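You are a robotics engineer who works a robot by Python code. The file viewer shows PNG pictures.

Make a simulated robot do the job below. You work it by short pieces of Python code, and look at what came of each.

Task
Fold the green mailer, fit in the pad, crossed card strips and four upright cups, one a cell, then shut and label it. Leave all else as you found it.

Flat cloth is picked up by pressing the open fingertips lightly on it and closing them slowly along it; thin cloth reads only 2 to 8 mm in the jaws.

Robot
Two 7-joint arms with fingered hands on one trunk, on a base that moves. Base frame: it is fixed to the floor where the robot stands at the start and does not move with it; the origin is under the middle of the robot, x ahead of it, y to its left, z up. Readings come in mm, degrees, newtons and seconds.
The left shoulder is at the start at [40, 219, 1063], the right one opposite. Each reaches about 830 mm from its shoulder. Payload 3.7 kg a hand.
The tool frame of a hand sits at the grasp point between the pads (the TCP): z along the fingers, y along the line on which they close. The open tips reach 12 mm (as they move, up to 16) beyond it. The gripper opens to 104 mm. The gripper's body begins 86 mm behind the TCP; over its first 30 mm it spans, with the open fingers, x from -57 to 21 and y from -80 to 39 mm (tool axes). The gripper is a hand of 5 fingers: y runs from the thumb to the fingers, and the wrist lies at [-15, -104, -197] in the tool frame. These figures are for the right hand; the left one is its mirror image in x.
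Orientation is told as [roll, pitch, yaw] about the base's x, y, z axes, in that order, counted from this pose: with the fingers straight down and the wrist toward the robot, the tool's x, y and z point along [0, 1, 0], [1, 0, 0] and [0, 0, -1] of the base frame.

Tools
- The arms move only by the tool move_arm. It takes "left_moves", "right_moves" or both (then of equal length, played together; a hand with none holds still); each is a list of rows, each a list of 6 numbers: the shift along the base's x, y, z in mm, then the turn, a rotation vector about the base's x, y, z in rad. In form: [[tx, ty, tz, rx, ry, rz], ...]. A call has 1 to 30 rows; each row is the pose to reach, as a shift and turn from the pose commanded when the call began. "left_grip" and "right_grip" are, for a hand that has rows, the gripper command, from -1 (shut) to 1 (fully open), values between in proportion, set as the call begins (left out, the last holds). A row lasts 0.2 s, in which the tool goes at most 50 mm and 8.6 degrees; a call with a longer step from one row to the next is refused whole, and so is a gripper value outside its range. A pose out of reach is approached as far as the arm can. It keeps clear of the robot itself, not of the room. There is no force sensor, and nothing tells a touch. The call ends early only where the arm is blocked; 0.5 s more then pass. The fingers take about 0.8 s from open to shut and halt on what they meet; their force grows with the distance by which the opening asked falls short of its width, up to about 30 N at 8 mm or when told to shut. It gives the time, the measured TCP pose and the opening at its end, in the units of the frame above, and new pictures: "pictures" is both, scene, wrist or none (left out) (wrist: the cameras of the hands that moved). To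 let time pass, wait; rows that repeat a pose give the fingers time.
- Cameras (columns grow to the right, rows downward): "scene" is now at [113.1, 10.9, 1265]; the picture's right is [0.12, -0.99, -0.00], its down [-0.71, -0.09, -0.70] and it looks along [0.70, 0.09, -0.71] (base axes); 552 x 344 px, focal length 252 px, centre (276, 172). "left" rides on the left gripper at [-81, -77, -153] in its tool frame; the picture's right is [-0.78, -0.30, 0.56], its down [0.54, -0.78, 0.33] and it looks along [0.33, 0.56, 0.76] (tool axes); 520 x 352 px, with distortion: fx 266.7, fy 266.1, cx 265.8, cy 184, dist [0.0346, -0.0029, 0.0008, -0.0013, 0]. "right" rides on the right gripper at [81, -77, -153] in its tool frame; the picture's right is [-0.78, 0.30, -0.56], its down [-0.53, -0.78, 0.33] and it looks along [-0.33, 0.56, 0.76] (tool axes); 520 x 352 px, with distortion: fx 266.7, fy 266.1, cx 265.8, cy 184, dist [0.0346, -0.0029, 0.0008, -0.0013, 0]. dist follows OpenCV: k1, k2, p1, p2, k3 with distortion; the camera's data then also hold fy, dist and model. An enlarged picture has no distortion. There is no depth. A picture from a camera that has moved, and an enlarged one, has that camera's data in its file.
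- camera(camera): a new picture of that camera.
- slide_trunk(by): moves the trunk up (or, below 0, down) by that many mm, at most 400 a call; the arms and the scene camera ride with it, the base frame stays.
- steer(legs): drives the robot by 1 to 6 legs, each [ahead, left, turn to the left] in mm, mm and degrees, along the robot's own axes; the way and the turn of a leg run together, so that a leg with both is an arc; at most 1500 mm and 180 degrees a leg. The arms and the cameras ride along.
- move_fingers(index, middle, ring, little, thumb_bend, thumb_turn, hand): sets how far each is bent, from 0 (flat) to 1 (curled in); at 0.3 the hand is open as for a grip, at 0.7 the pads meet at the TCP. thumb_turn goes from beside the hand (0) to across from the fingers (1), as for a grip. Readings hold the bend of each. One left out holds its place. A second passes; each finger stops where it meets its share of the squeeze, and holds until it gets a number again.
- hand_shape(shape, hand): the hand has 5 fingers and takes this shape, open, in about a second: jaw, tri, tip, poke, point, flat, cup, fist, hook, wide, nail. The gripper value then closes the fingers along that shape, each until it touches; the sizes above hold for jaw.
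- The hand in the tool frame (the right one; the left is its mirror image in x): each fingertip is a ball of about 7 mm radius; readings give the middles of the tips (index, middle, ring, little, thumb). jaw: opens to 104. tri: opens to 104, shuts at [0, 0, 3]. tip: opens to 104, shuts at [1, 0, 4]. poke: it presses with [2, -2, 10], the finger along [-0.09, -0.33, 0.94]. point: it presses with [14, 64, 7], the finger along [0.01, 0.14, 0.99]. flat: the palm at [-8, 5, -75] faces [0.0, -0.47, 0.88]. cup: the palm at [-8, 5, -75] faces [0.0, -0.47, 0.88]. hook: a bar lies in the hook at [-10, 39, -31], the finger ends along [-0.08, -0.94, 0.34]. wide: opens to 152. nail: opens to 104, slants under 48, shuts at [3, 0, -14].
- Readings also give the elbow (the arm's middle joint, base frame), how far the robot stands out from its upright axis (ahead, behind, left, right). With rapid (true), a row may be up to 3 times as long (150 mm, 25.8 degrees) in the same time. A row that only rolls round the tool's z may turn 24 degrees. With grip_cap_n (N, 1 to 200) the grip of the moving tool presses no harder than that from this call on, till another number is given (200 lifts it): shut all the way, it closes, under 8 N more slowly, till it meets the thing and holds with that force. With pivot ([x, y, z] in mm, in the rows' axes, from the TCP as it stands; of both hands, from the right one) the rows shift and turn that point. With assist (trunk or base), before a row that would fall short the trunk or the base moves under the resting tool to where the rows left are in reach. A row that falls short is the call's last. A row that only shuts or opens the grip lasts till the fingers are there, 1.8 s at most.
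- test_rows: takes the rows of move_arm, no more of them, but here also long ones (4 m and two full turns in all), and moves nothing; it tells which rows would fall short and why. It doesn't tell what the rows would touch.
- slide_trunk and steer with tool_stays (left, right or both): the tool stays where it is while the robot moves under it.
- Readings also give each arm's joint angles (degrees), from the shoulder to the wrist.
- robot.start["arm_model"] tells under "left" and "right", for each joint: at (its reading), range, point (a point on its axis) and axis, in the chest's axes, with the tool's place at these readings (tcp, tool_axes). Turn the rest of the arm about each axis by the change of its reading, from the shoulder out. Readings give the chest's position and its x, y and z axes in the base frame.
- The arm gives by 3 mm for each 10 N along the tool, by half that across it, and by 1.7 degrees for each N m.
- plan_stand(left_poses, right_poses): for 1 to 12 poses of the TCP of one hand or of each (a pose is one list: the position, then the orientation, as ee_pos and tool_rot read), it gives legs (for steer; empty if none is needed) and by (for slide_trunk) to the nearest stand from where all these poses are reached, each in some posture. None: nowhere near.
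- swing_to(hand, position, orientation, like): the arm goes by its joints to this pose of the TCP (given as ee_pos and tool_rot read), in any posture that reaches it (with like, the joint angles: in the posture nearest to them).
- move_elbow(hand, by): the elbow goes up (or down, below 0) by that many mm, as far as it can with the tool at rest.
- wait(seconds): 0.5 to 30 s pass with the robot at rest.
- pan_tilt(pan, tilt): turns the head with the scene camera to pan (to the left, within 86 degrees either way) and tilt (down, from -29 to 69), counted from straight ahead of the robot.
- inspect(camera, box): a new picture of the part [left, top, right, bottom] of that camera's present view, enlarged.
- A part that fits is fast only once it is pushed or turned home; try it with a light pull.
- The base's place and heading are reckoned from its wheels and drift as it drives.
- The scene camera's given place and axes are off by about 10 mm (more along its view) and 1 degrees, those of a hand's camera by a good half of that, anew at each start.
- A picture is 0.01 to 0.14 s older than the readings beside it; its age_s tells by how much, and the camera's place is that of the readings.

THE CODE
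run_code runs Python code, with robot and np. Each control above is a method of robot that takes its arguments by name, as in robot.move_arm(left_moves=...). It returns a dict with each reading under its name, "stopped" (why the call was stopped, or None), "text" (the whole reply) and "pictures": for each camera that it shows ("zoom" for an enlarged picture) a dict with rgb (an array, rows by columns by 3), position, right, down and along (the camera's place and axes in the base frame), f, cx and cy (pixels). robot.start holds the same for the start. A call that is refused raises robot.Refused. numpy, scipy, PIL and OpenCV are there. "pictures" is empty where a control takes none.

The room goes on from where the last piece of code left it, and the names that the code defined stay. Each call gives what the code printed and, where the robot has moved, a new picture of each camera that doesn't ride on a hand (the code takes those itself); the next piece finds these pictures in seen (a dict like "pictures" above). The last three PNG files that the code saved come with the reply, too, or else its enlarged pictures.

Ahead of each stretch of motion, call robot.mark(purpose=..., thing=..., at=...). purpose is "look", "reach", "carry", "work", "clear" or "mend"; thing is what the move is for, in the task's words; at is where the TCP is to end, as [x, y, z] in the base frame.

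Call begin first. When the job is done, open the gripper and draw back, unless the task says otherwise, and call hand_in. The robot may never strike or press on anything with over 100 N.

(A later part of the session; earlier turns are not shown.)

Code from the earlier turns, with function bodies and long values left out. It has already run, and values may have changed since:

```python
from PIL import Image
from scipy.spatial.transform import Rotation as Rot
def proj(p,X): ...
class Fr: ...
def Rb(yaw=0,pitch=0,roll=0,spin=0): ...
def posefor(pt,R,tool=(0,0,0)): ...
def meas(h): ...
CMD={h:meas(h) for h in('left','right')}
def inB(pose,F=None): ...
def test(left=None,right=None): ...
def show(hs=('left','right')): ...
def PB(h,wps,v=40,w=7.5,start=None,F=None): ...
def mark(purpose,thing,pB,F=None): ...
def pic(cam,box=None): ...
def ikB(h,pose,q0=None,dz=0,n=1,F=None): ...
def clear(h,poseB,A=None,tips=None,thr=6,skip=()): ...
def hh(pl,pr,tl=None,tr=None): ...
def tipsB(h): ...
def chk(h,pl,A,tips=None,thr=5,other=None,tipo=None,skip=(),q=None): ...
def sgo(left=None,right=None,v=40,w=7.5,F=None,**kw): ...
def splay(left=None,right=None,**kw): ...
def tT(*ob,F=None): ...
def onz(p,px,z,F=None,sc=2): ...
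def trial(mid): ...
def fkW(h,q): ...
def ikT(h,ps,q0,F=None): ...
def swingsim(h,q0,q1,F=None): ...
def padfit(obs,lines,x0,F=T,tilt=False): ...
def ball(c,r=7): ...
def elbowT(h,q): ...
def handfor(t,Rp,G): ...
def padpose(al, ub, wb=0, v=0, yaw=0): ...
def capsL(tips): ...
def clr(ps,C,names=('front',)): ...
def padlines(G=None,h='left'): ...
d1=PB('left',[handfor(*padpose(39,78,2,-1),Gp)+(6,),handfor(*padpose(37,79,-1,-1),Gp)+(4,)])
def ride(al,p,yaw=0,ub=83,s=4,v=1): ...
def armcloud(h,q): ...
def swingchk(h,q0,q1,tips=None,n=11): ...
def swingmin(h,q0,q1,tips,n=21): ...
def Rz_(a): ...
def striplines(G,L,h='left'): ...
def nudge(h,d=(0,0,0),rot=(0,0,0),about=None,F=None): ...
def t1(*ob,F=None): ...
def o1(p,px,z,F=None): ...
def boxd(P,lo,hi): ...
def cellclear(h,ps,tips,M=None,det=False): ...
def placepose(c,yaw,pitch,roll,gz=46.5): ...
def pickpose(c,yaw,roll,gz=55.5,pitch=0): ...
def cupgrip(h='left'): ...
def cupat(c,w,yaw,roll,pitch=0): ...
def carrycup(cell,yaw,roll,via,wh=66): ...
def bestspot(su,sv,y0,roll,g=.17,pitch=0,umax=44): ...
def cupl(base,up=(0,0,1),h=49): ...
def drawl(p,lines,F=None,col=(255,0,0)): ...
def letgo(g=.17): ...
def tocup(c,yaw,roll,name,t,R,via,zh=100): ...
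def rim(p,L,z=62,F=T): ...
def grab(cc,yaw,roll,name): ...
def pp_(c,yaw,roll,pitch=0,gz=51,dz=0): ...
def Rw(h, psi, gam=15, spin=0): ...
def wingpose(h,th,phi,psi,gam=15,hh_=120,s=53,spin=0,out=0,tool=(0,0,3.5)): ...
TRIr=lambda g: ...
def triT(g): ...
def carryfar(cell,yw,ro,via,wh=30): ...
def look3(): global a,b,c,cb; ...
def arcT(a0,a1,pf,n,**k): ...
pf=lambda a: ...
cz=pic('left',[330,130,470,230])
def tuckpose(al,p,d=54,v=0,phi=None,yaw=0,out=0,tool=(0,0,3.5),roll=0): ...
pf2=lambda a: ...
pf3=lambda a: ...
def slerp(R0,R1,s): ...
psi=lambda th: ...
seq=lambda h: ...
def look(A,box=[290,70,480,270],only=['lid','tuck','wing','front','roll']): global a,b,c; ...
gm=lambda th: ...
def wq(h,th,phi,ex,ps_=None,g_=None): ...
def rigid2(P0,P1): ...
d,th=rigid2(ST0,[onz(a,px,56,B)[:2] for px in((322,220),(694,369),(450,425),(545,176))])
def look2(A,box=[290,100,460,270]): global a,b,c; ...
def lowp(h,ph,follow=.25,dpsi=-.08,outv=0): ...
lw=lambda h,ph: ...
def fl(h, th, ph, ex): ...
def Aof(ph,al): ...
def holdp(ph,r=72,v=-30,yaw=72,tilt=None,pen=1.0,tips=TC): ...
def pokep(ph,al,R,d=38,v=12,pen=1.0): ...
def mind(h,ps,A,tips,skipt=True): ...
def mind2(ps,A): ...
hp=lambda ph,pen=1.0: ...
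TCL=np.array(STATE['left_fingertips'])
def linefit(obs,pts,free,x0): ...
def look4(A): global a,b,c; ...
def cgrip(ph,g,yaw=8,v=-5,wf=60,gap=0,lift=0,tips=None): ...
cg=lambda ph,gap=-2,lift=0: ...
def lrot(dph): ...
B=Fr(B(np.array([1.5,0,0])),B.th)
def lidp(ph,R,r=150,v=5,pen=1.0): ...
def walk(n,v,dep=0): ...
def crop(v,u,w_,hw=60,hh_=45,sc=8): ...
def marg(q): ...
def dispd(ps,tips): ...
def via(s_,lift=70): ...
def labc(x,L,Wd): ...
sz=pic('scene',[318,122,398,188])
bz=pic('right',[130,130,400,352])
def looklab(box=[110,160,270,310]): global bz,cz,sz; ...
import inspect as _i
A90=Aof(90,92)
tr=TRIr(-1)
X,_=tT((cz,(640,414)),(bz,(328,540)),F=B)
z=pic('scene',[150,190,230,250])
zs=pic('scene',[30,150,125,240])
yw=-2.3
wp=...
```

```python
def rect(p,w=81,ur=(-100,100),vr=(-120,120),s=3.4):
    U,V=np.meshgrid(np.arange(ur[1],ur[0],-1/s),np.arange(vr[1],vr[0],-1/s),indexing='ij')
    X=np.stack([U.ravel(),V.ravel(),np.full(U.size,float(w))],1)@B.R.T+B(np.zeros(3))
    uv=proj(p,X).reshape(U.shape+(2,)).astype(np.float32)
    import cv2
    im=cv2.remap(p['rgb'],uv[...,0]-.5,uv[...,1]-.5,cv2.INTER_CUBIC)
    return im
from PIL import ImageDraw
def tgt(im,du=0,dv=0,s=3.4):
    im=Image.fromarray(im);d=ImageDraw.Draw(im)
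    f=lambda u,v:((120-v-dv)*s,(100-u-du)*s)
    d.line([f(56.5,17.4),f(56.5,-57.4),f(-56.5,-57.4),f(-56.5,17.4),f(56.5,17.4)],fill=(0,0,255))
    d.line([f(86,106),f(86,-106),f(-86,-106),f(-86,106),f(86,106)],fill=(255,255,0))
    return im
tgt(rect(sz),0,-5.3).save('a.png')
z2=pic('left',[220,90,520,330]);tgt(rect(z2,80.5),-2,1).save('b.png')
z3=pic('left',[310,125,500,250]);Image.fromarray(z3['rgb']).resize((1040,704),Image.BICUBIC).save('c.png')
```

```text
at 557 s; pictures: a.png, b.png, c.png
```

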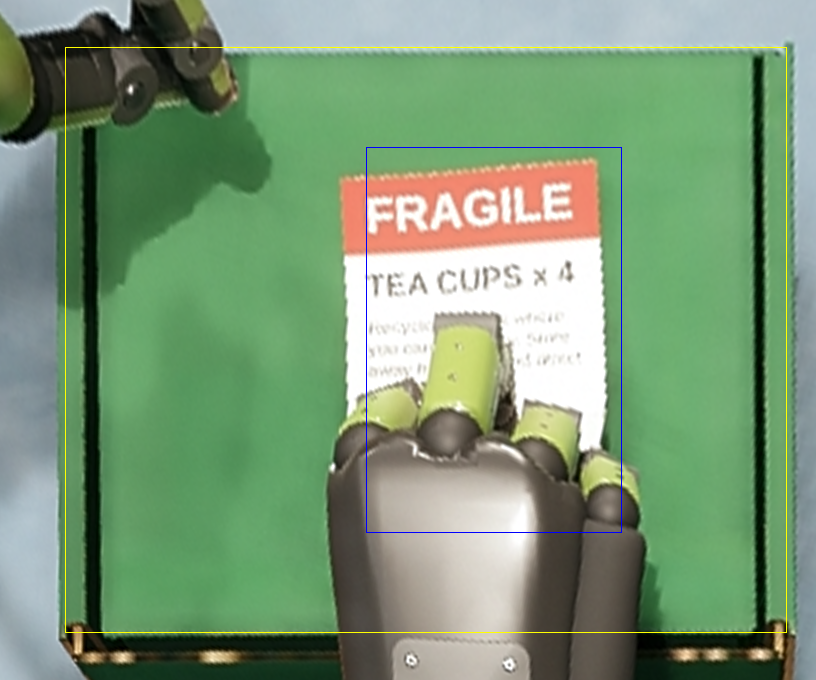

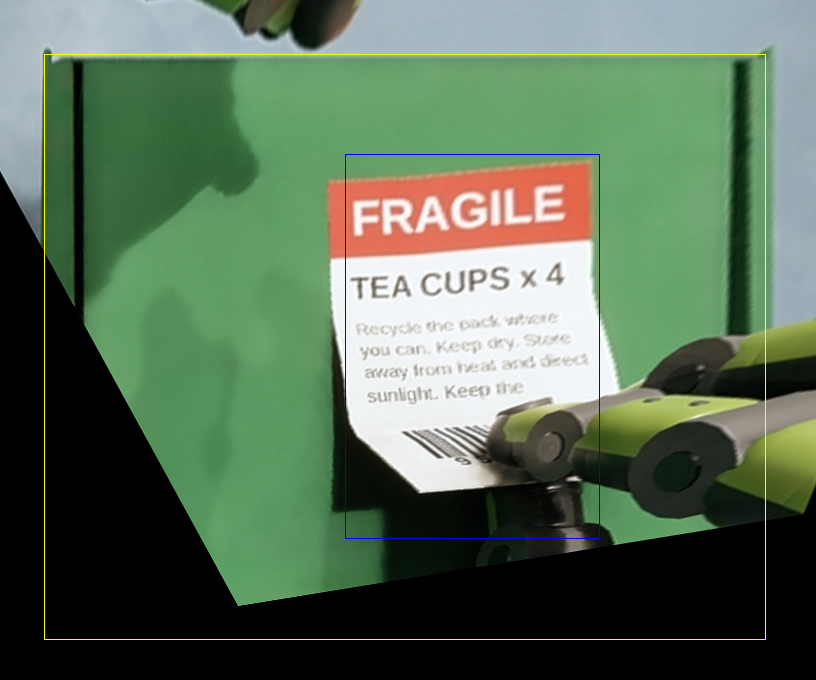

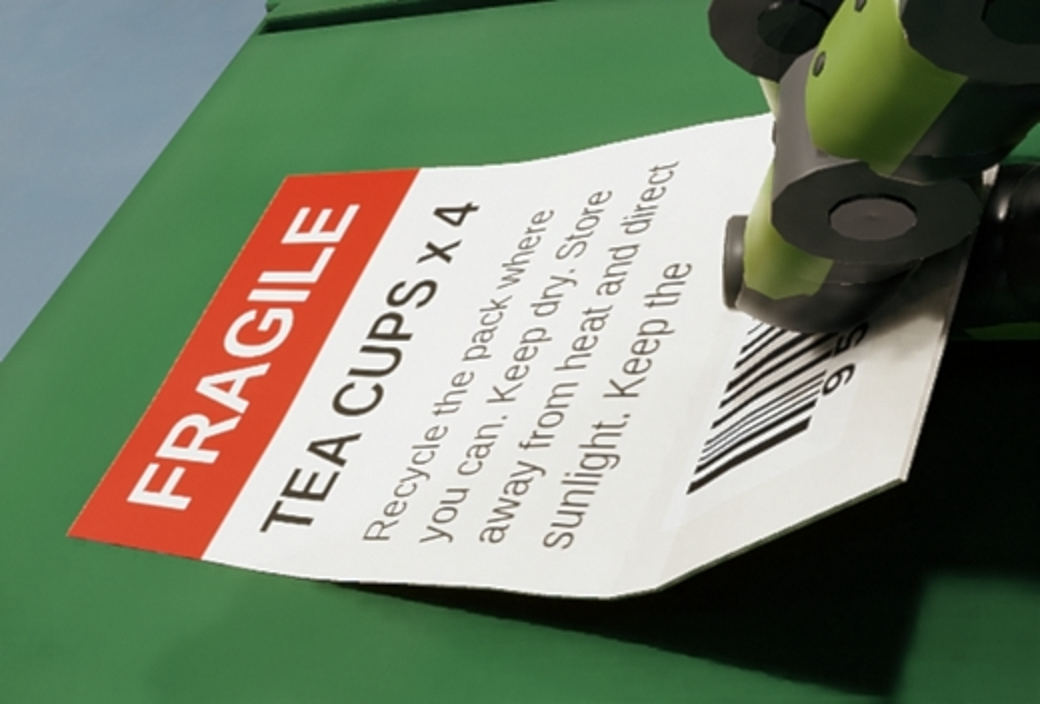

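```python
wp=[posefor([-37.5,-19,104],Rb(-6.3,56,0),[0,0,3.5])+(2.5,)]
mark('carry','label',wp[-1][0])
sgo(right=wp,w=1.5)
def labchk(lb=[220,90,520,330]):
    global sz,z2
    sz=pic('scene',[120,180,250,305]);tgt(rect(sz),0,-5.3).save('a.png')
    z2=pic('left',lb);tgt(rect(z2,80.5),-2,1).save('b.png');Image.fromarray(z2['rgb']).resize((1040,704),Image.BICUBIC).save('c.png')
labchk()
```

```text
right tcpB [-39.5 -18.7 105. ] err [ 0.9 -0.  -0.9] ang 0.3 open 0.0 bend [0.71, 0.71, 1.0, 1.0, 0.7, 1.0] q [  11   11  -64  105  103   84 -100]
at 558 s; pictures: scene, a.png, b.png, c.png
```

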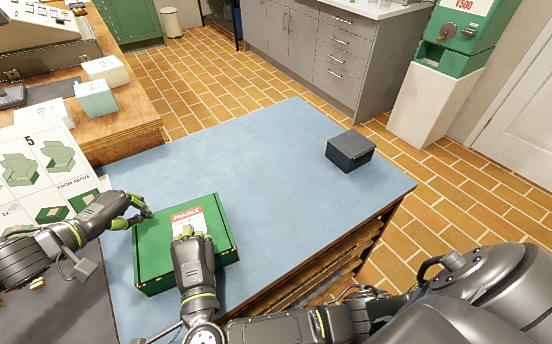

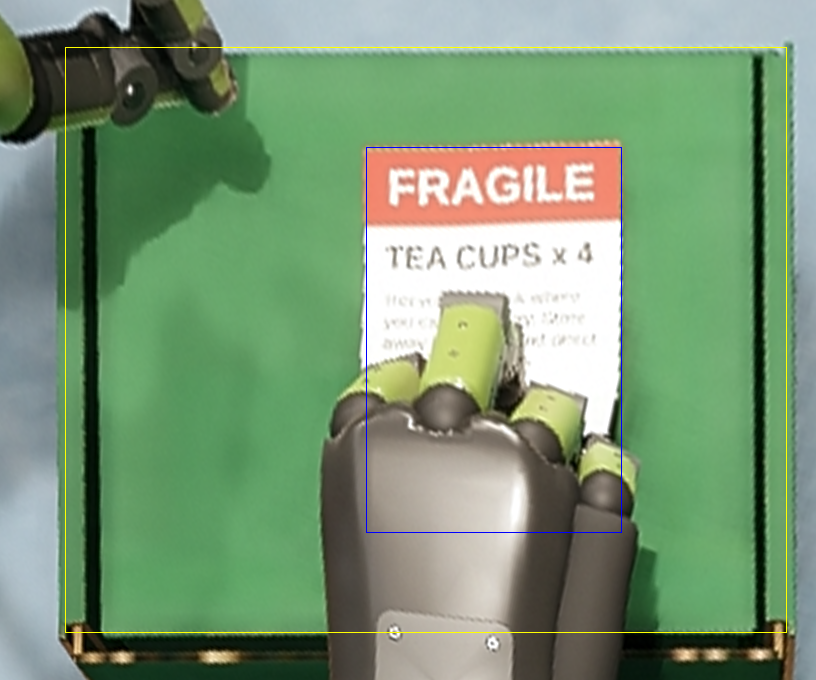

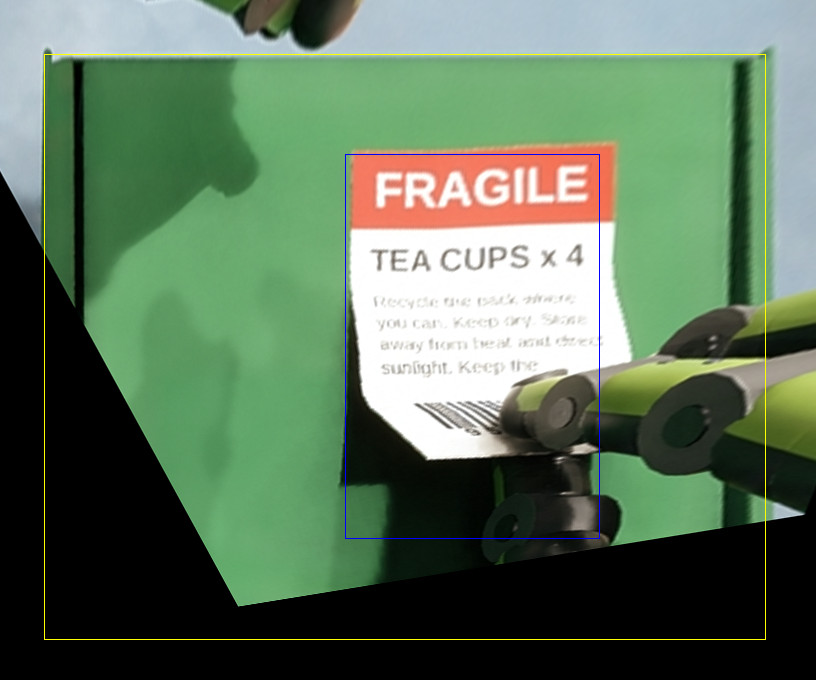

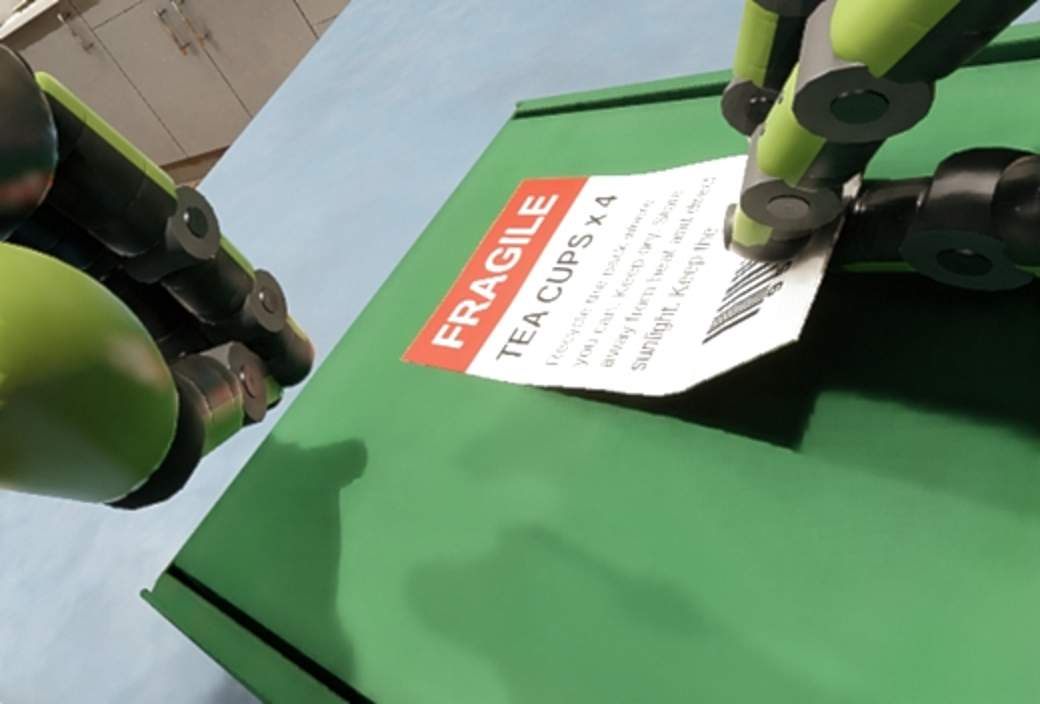

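```python
RP=Rb(-58,30,0,-7)
pl=lidp(90,RP,86-43,-17,5);prn=inB(CMD['right'])
print(ikB('left',pl)[0].round(),hh(pl,prn,TCL,tr),(TCL[[0,1,4]]@RP.T+pl[0]).round(1))
wp=[(pl[0]+[1,22,24],RP,20),(pl[0]+[0,0,11],RP,12),(pl[0],RP,4)]
PL=PB('left',wp);chk('left',PL,A90,TCL,other=[CMD['right']],tipo=tr,skip=('lid',))
mark('work','label',pl[0])
splay(left=PL)
print(tipsB('left'))
labchk([200,120,480,330])
```

```text
[  76.   26. -108.   84.   31.    3.   51.] cam-palm 31 [[ 36.2 -23.5  84.1]
 [ 49.8 -10.6  83.2]
 [ 41.3 -15.1  84.5]]
5 [ 42. -15.  93.] 0 [] cam-palm 34 108
6 [ 42. -15.  89.] 0 [] cam-palm 32 105
7 [ 42. -15.  86.] 0 [] cam-palm 31 102
left 8 end q [  76.   26. -108.   84.   32.    3.   50.]
left tcpB [ 42.9 -16.1  88.9] err [ 1.  -0.7  2.8] ang 0.4 open 0.1 bend [0.71, 0.72, 1.0, 1.0, 0.74, 1.0] q [  76   26 -108   85   32    2   50]
[[ 37.3 -24.2  86.9]
 [ 50.9 -11.3  86. ]
 [ 42.9  29.9 142.2]
 [ 49.7  39.9 144.2]
 [ 42.4 -16.1  88.9]]
at 560 s; pictures: scene, a.png, b.png, c.png
```

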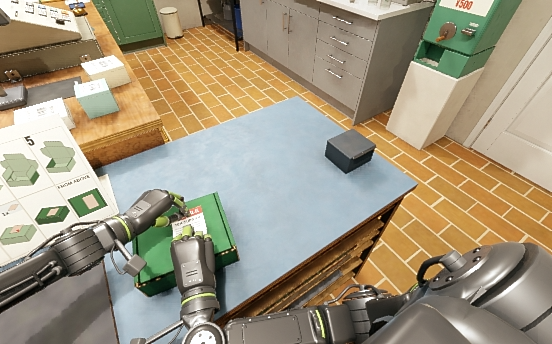

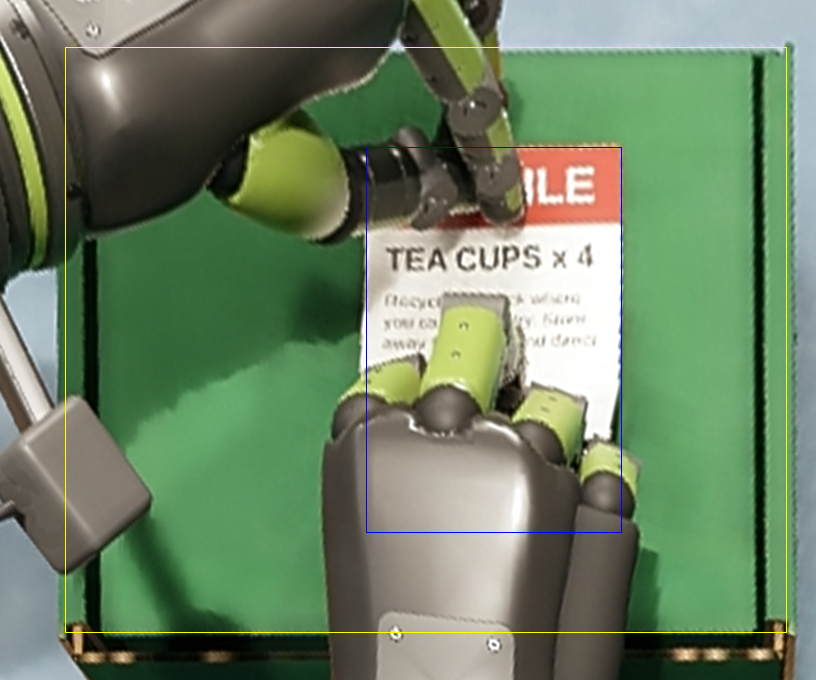

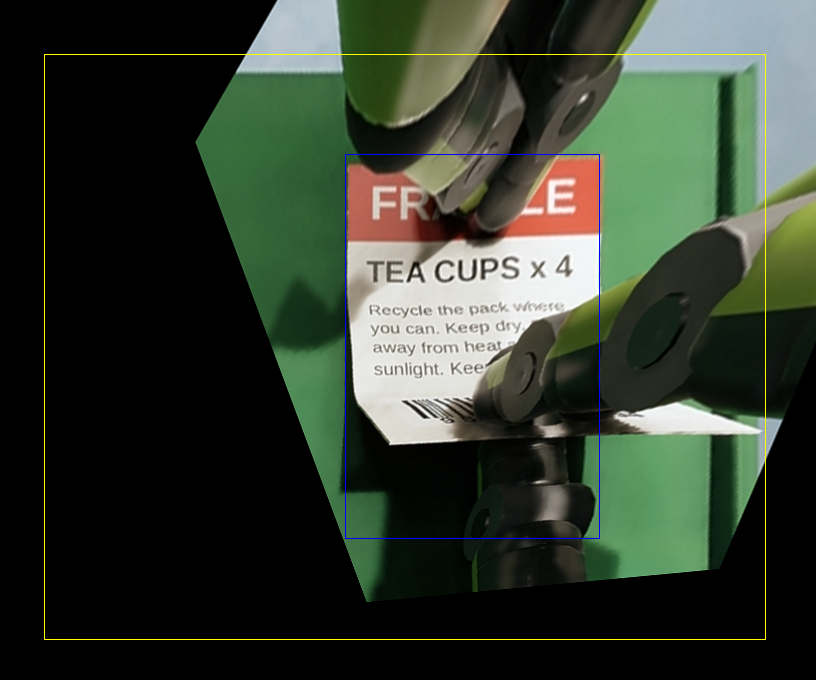

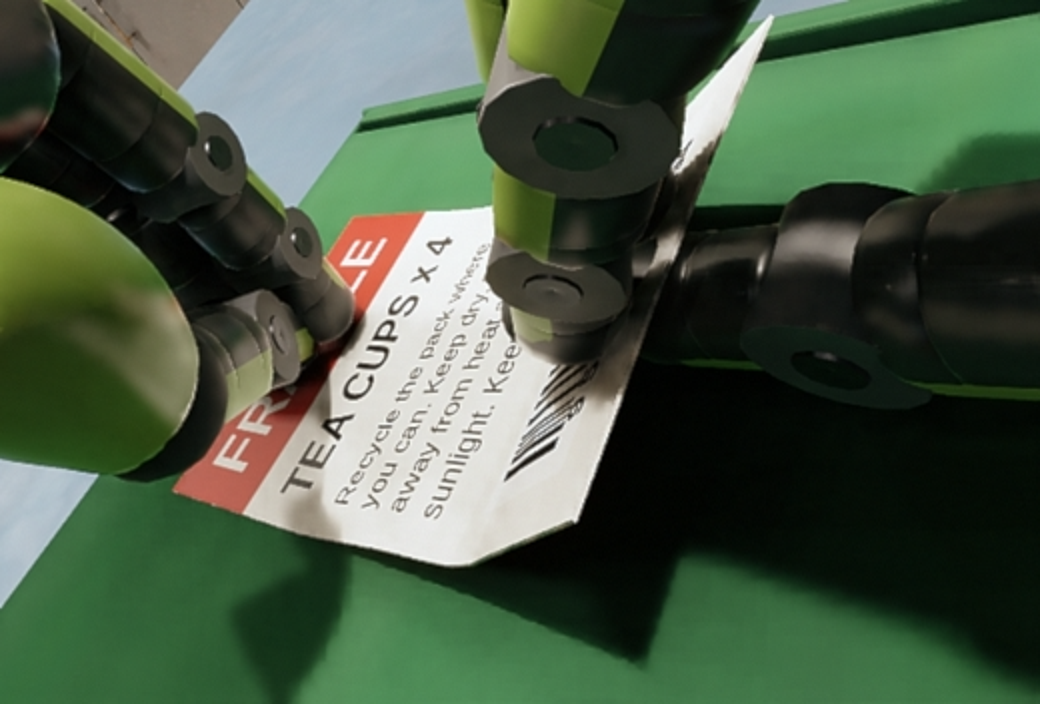

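```python
t8=TRIr(-0.8)
p0,R0=inB(CMD['right'])
RH=Rb(5,45,0)
wp=[(p0+[-2,0,3],R0,4),(p0+[-27,-2,7],R0,12),(np.array([-66,-48,113.]),slerp(R0,RH,.55),20),(np.array([-52,-80,110.]),RH,20)]
PR=PB('right',wp,w=4);chk('right',PR,A90,t8,thr=4,other=[CMD['left']],tipo=TCL)
print((t8[[0,1,4]]@RH.T+wp[-1][0]).round(1))
for w in (104,102,100,98): print(w,clear('right',(np.array([-52,-80,w]),RH),A90,t8,8))
print(test(right=PR)[:100])
```

```text
0 [-43. -19. 109.] 0 ['lid-th 2'] cam-palm 29 217
1 [-56. -19. 112.] 0 [] cam-palm 26 223
2 [-67. -21. 113.] 0 [] cam-palm 27 227
right 7 end q [   7.   30.  -59.  126.  124.   75. -106.]
[[-42.1 -70.5 114.7]
 [-39.6 -86.3 115.9]
 [-58.6 -80.7  99.1]]
104 ['lid-t4 4', 'lid-th 2', 'tuck-t4 7', 'tuck-th 5']
102 ['lid-t4 2', 'lid-th 0', 'tuck-t4 5', 'tuck-th 3']
100 ['lid-t4 0', 'lid-th -2', 'tuck-t4 3', 'tuck-th 1']
98 ['front-th 7', 'lid-t4 -2', 'lid-th -4', 'tuck-t4 1', 'tuck-th -1']
every row is in reach
right fingertips at the last pose, as now bent (base frame): [[623.0, 103.0, 9
at 560 s; pictures: scene
```

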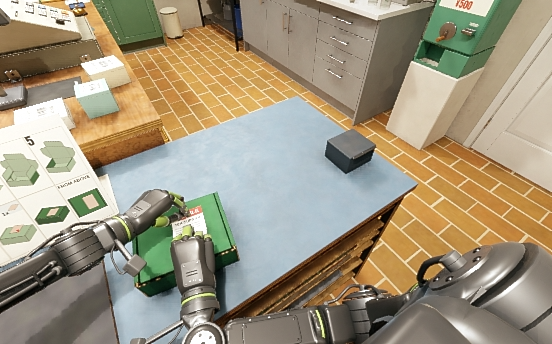

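```python
mark('clear','label',wp[-1][0])
splay(right=PR,rg=-0.8)
print(tipsB('right'))
labchk([200,120,520,352])
```

```text
right tcpB [-53.2 -78.9 110. ] err [-1.2  1.1  0. ] ang 0.3 open 11.1 bend [0.66, 0.66, 0.95, 0.96, 0.65, 1.0] q [   7   30  -59  127  123   76 -106]
[[ -42.9  -68.1  115.5]
 [ -40.7  -86.1  116.3]
 [ -95.6 -107.3  145. ]
 [ -99.  -119.2  147.9]
 [ -61.8  -77.4   95.4]]
at 561 s; pictures: scene, a.png, b.png, c.png
```

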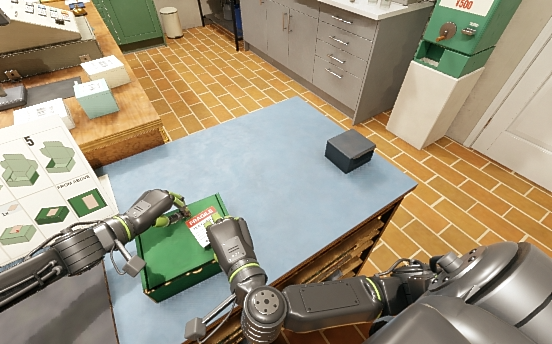

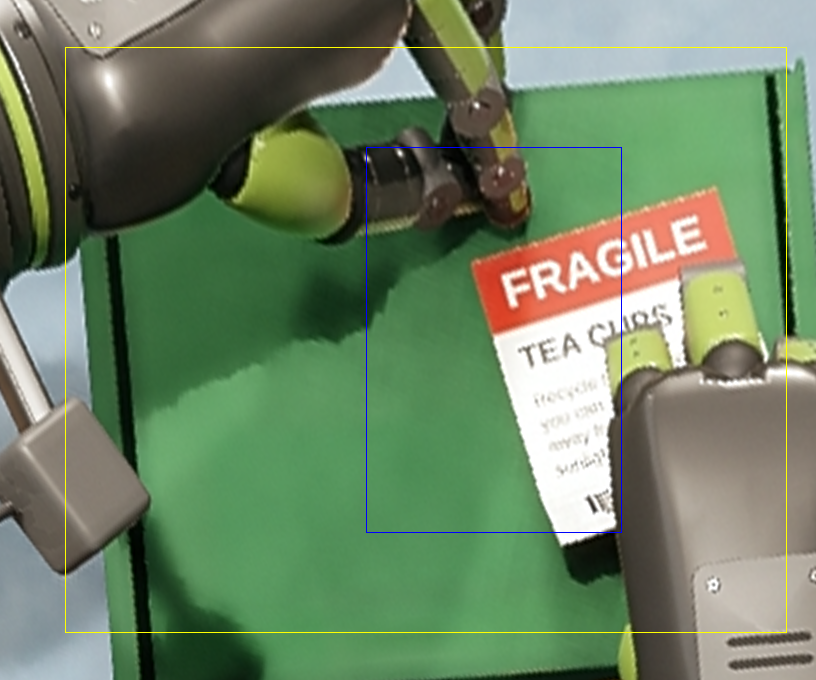

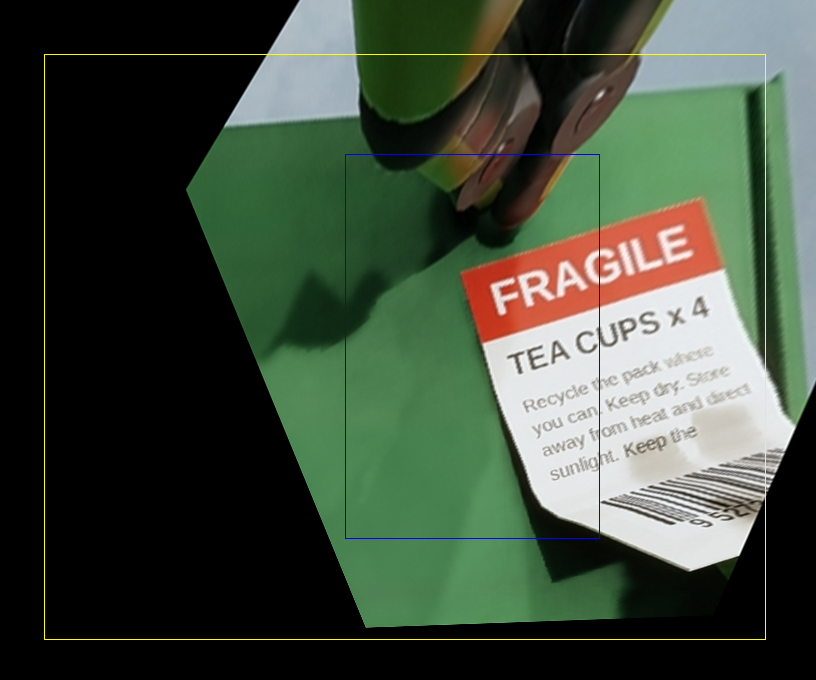

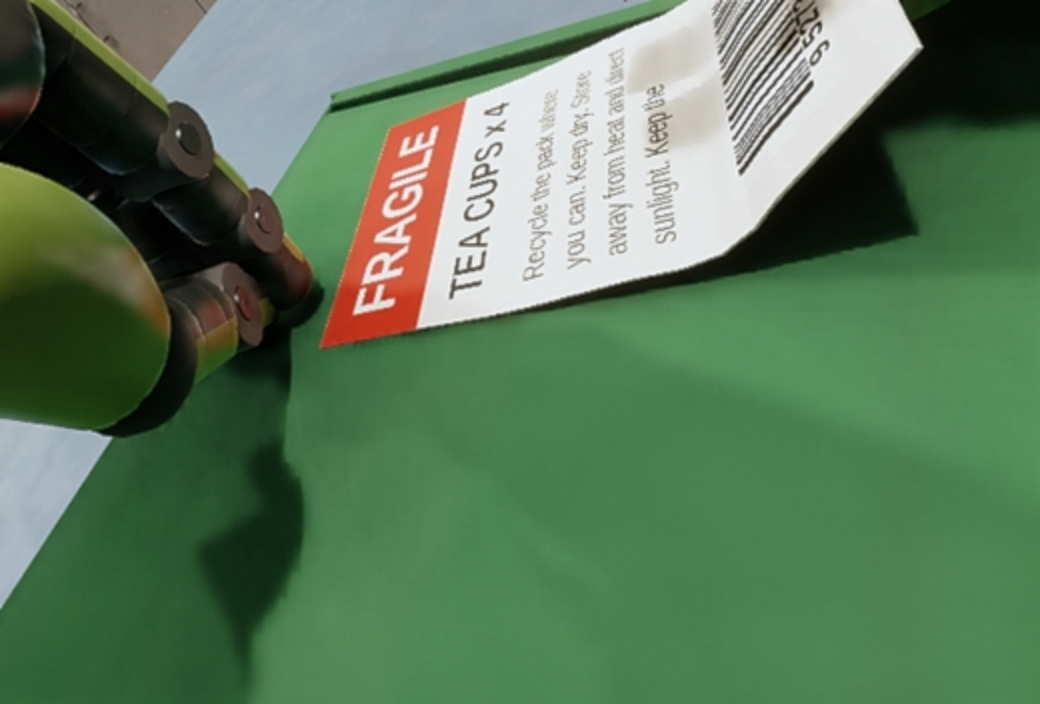

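```python
sz=pic('scene',[120,180,250,305]);Image.fromarray(sz['rgb']).resize((1104,688),Image.BICUBIC).save('a.png')
bz=pic('right',[160,160,340,300]);Image.fromarray(bz['rgb']).resize((1040,704),Image.BICUBIC).save('b.png')
cz=pic('left');Image.fromarray(cz['rgb']).resize((1040,704),Image.BICUBIC).save('c.png');show();print(tipsB('left'))
```

```text
left tcpB [ 43.2 -18.1  88.8] err [ 1.4 -2.8  2.7] ang 0.4 open 0.1 bend [0.71, 0.72, 1.0, 1.0, 0.75, 1.0] q [  76   26 -108   84   32    3   50]
right tcpB [-53.2 -78.9 110. ] err [-1.2  1.1  0. ] ang 0.3 open 11.1 bend [0.66, 0.66, 0.95, 0.96, 0.65, 1.0] q [   7   30  -59  127  123   76 -106]
[[ 37.6 -26.3  86.8]
 [ 51.3 -13.4  85.9]
 [ 43.7  27.9 142.1]
 [ 50.5  37.7 144.1]
 [ 42.7 -18.1  88.8]]
at 561 s; pictures: a.png, b.png, c.png
```

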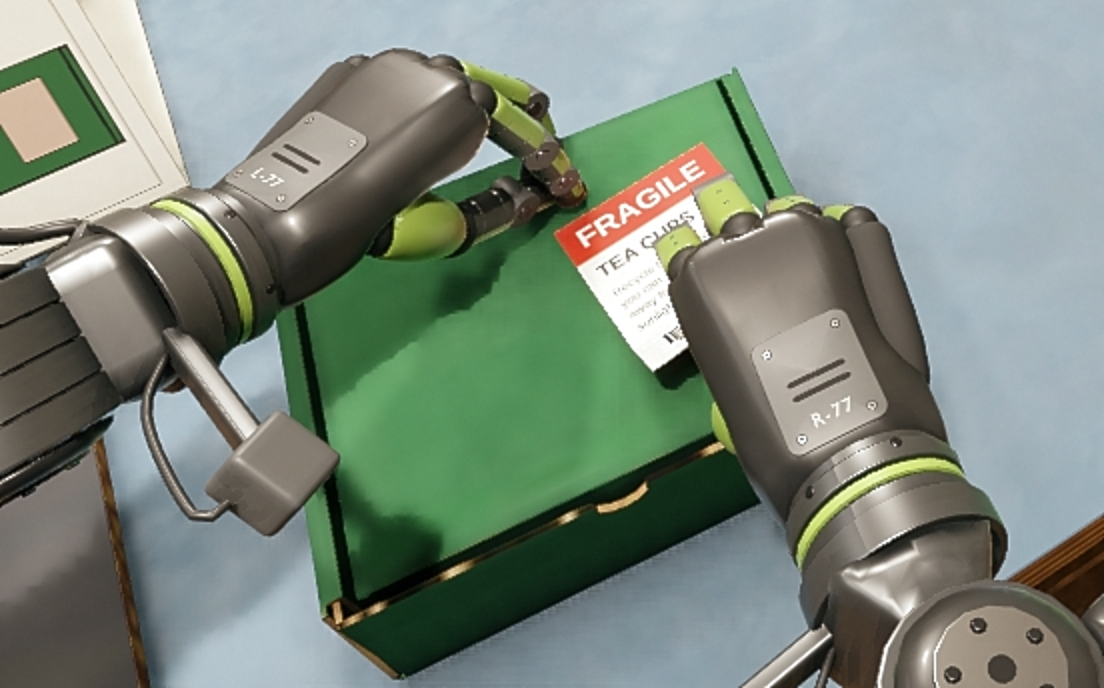

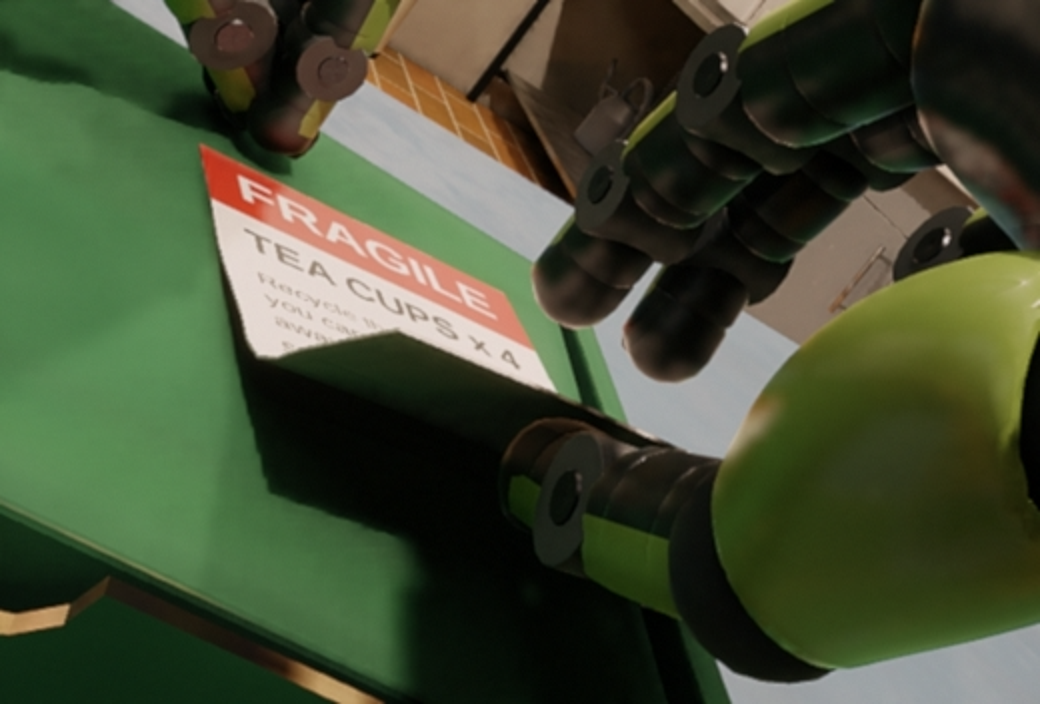

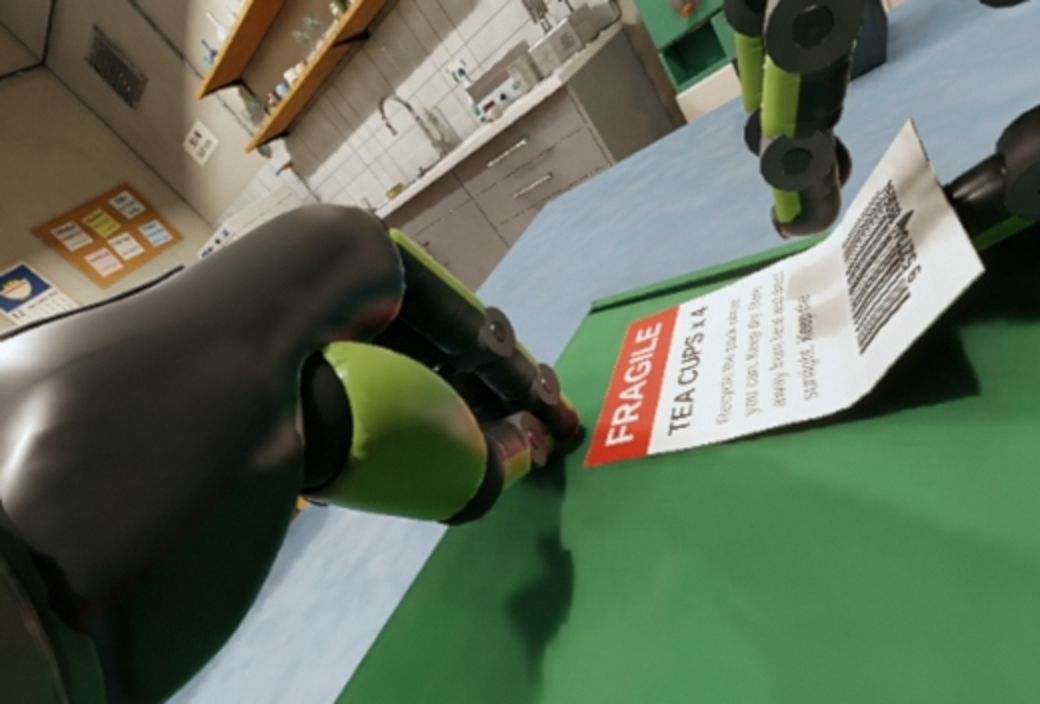

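```python
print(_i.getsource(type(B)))
a0=[onz(sz,px,81,B) for px in [(727,65),(277,574)]];a1=[onz(sz,px,81,B) for px in [(735,68),(322,612)]]
print(np.round(a0,1),np.round(a1,1))
d0=a0[0]-a0[1];d1=a1[0]-a1[1];th=np.arctan2(d1[1],d1[0])-np.arctan2(d0[1],d0[0]);print(np.degrees(th),np.linalg.norm(d0),np.linalg.norm(d1))
print('back edge',onz(sz,(562,138),81,B).round(1),onz(sz,(715,77),81,B).round(1),'left edge',onz(sz,(278,340),81,B).round(1))
```

```text
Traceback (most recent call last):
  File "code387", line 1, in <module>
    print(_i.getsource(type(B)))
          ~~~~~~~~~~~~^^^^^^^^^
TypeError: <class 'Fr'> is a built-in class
at 561 s; pictures: none, as the robot has not moved
```

```python
print(vars(B),[m for m in dir(B) if not m.startswith('__')])
a0=[onz(sz,px,81,B) for px in [(727,65),(277,574)]];a1=[onz(sz,px,81,B) for px in [(735,68),(322,612)]]
print(np.round(a0,1),np.round(a1,1))
d0=a0[0]-a0[1];d1=a1[0]-a1[1];th=np.arctan2(d1[1],d1[0])-np.arctan2(d0[1],d0[0]);print(np.degrees(th),np.linalg.norm(d0),np.linalg.norm(d1))
print('back edge',onz(sz,(562,138),81,B).round(1),onz(sz,(715,77),81,B).round(1),'left edge',onz(sz,(278,340),81,B).round(1))
```

```text
{'o': array([662.58, 179.2 , 802.38]), 'th': np.float64(0.12464846898829364), 'R': array([[ 0.99, -0.12,  0.  ],
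       [ 0.12,  0.99,  0.  ],
       [ 0.  ,  0.  ,  1.  ]])} ['R', 'inv', 'o', 'th']
[[  85.6 -112.5   81. ]
 [ -84.7  100.5   81. ]] [[  82.2 -115.6   81. ]
 [-105.6   85.9   81. ]]
4.3356167921380235 272.6644735055705 275.43973288578775
back edge [ 73.8 -30.7  81. ] [  80.6 -105.3   81. ] left edge [16.7 96.3 81. ]
at 561 s; pictures: none, as the robot has not moved
```

```python
Bold=B
def moveB(B0,th,c_old,c_new):
    # rigid shift in B0 coords, seen through scene (offset dv)
    Rz=Rot.from_euler('z',th).as_matrix();t=np.array([*c_new[:2],0])-Rz@np.array([*c_old[:2],0])
    return Fr(B0(t),B0.th+th)
B=moveB(Bold,np.radians(4.4),(a0[0]+a0[1])/2,(a1[0]+a1[1])/2)
print(Bold.inv(B.o).round(1))
tgt(rect(sz),0,-5.3).save('a.png');tgt(rect(cz,80),-2,1).save('b.png')
bz=pic('right');tgt(rect(bz,79.5),-2,1).save('c.png')
```

```text
[-12.6  -8.9   0. ]
at 561 s; pictures: a.png, b.png, c.png
```

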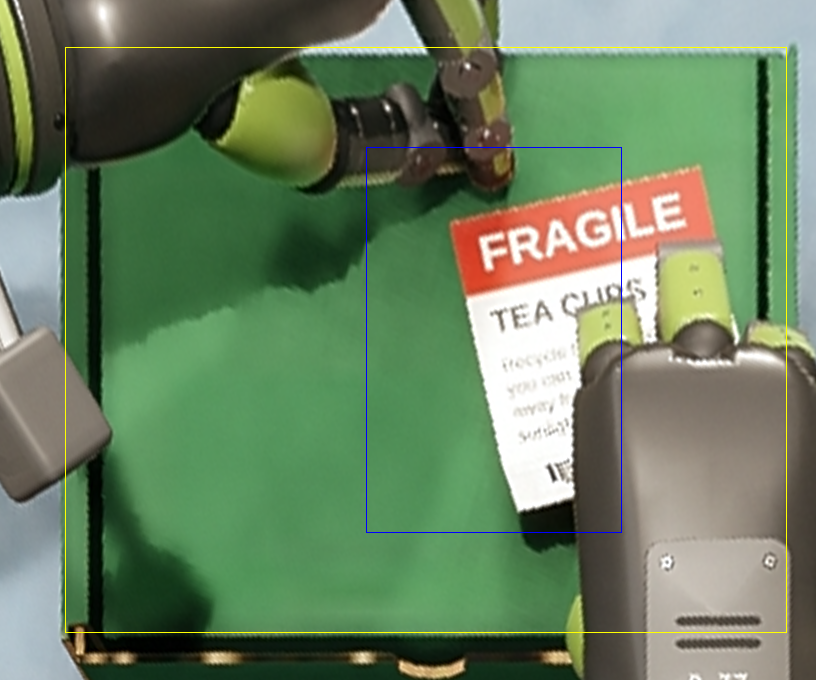

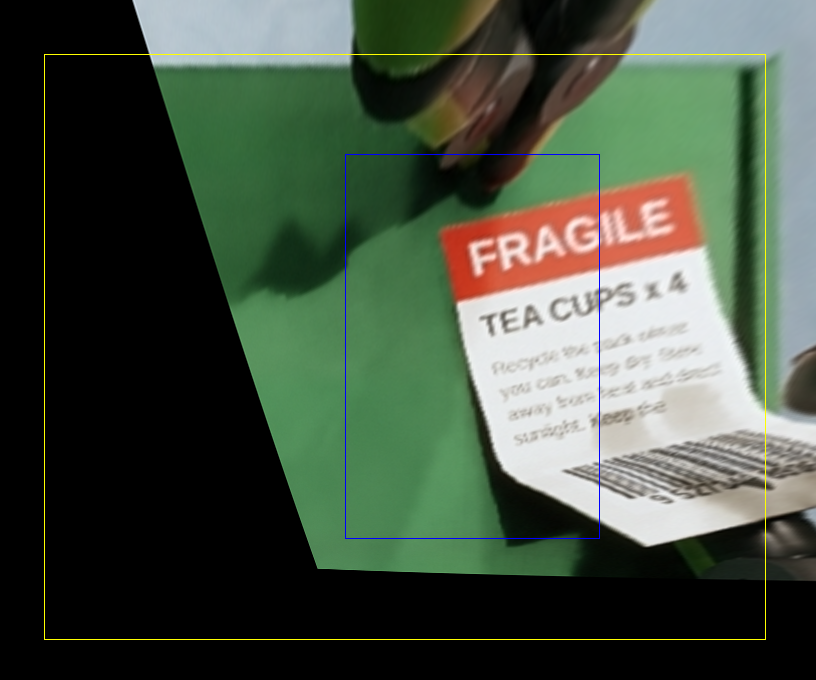

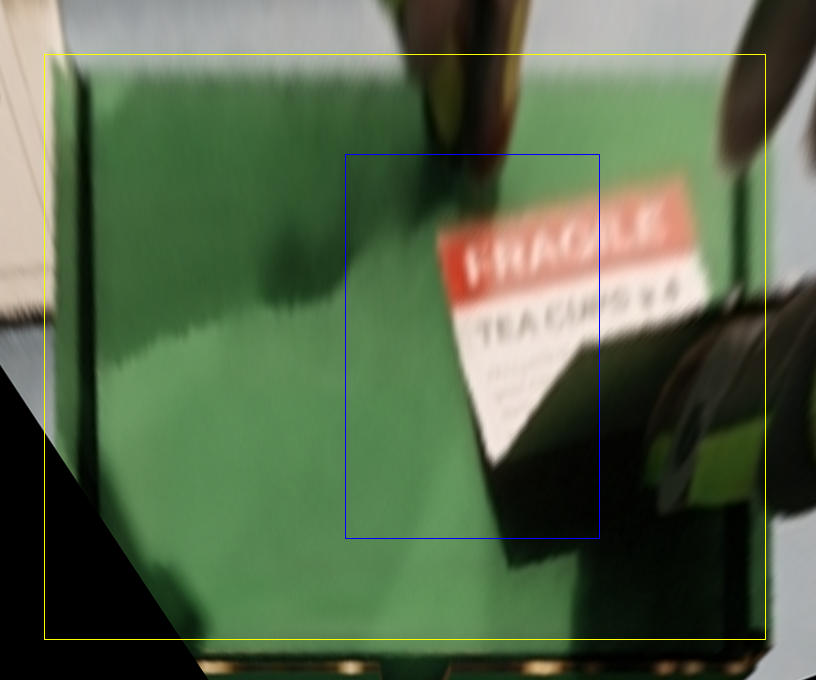

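```python
B=Fr(B([0,-0.7,0]),B.th)
fc=np.array([42.8,-43.1,81]);ft=np.array([56.5,-19.5,81])
cmd0=inB(CMD['right']);m0=inB(meas('right'))
Rz=Rot.from_euler('z',-12.5,degrees=True).as_matrix()
pr=(ft+Rz@(m0[0]-fc),Rz@m0[1]);print(pr[0].round(1),ikB('right',pr)[0].round())
tR=np.array([inv for inv in (tipsB('right')-m0[0])@m0[1]]);print(tR.round(1))
print(clear('right',pr,A90,tR,8))
for a in [(-62,30,0,-7),(-70,30,0,-7),(-80,30,0,-7)]:
  R=Rb(*a)
  for u in (44,22,8,0):
    pl=lidp(90,R,86-u,-15,5);print(a,u,ikB('left',pl)[0].round(),hh(pl,pr,TCL,tR))
```

```text
[-35.  -22.6 110. ] [  10.   11.  -60.  114.  115.   87. -109.]
[[  9.9  11.8   4.1]
 [ -8.2  12.8   3.9]
 [-24.4  -6.8 -56.4]
 [-35.9  -7.9 -61.7]
 [  2.2 -16.3   4.4]]
['lid-t4 7', 'lid-th 7']
(-62, 30, 0, -7) 44 [  74.   27. -106.   87.   31.   -0.   49.] th-t0 33
(-62, 30, 0, -7) 22 [  71.   30. -102.   92.   30.   -4.   47.] palm-f0 20
(-62, 30, 0, -7) 8 [ 68.  32. -99.  96.  29.  -7.  45.] palm-f0 8
(-62, 30, 0, -7) 0 [ 67.  33. -98.  98.  28.  -8.  45.] f0-t0 0
(-70, 30, 0, -7) 44 [  82.   23. -118.   80.   33.   14.   53.] th-t0 39
(-70, 30, 0, -7) 22 [  80.   26. -115.   86.   32.   10.   51.] f0-t0 21
(-70, 30, 0, -7) 8 [  79.   28. -113.   90.   31.    7.   49.] f0-t0 8
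(-70, 30, 0, -7) 0 [  78.   29. -112.   92.   30.    6.   49.] f0-t0 -0
(-80, 30, 0, -7) 44 [  87.   17. -128.   71.   31.   30.   58.] f0-t0 43
(-80, 30, 0, -7) 22 [  87.   20. -126.   78.   31.   26.   56.] f0-t0 21
(-80, 30, 0, -7) 8 [  86.   22. -125.   82.   30.   24.   54.] f0-t0 7
(-80, 30, 0, -7) 0 [  86.   23. -124.   84.   30.   22.   53.] f0-t0 -1
at 561 s; pictures: none, as the robot has not moved
```

```python
RP=Rb(-66,30,0,-7)
pl=lidp(90,RP,86-44,-15,5);lc=inB(CMD['left'])
PL=PB('left',[(lc[0]+[0,0,16],lc[1],8),(pl[0]+[0,0,22],RP,8)],w=2)
PR=PB('right',[(cmd0[0]+[0,0,1],cmd0[1],1),((cmd0[0]+pr[0])/2+[0,0,3],slerp(cmd0[1],pr[1],.5),8),(pr[0],pr[1],7)],w=2.2)
print(len(PL),len(PR))
mark('mend','label',pr[0])
splay(left=PL,right=PR)
def labchk(lb=[200,120,520,352]):
    global sz,z2,bz
    sz=pic('scene',[120,180,250,305]);tgt(rect(sz),0,-4.6).save('a.png')
    z2=pic('left',lb);Image.fromarray(z2['rgb']).resize((1040,704),Image.BICUBIC).save('c.png')
    bz=pic('right',[160,160,340,300]);Image.fromarray(bz['rgb']).resize((1040,704),Image.BICUBIC).save('b.png')
labchk()
```

```text
4 8
left tcpB [ 43.1 -13.6 108.5] err [-0.  -0.4  0.4] ang 0.3 open 0.1 bend [0.71, 0.72, 1.0, 1.0, 0.75, 1.0] q [  82   26 -113   88   33    5   52]
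right tcpB [-36.9 -22.  109.4] err [-2.   0.7 -0.6] ang 0.2 open 12.4 bend [0.66, 0.64, 0.95, 0.96, 0.64, 1.0] q [  10   11  -60  114  114   87 -109]
at 564 s; pictures: scene, a.png, c.png, b.png
```

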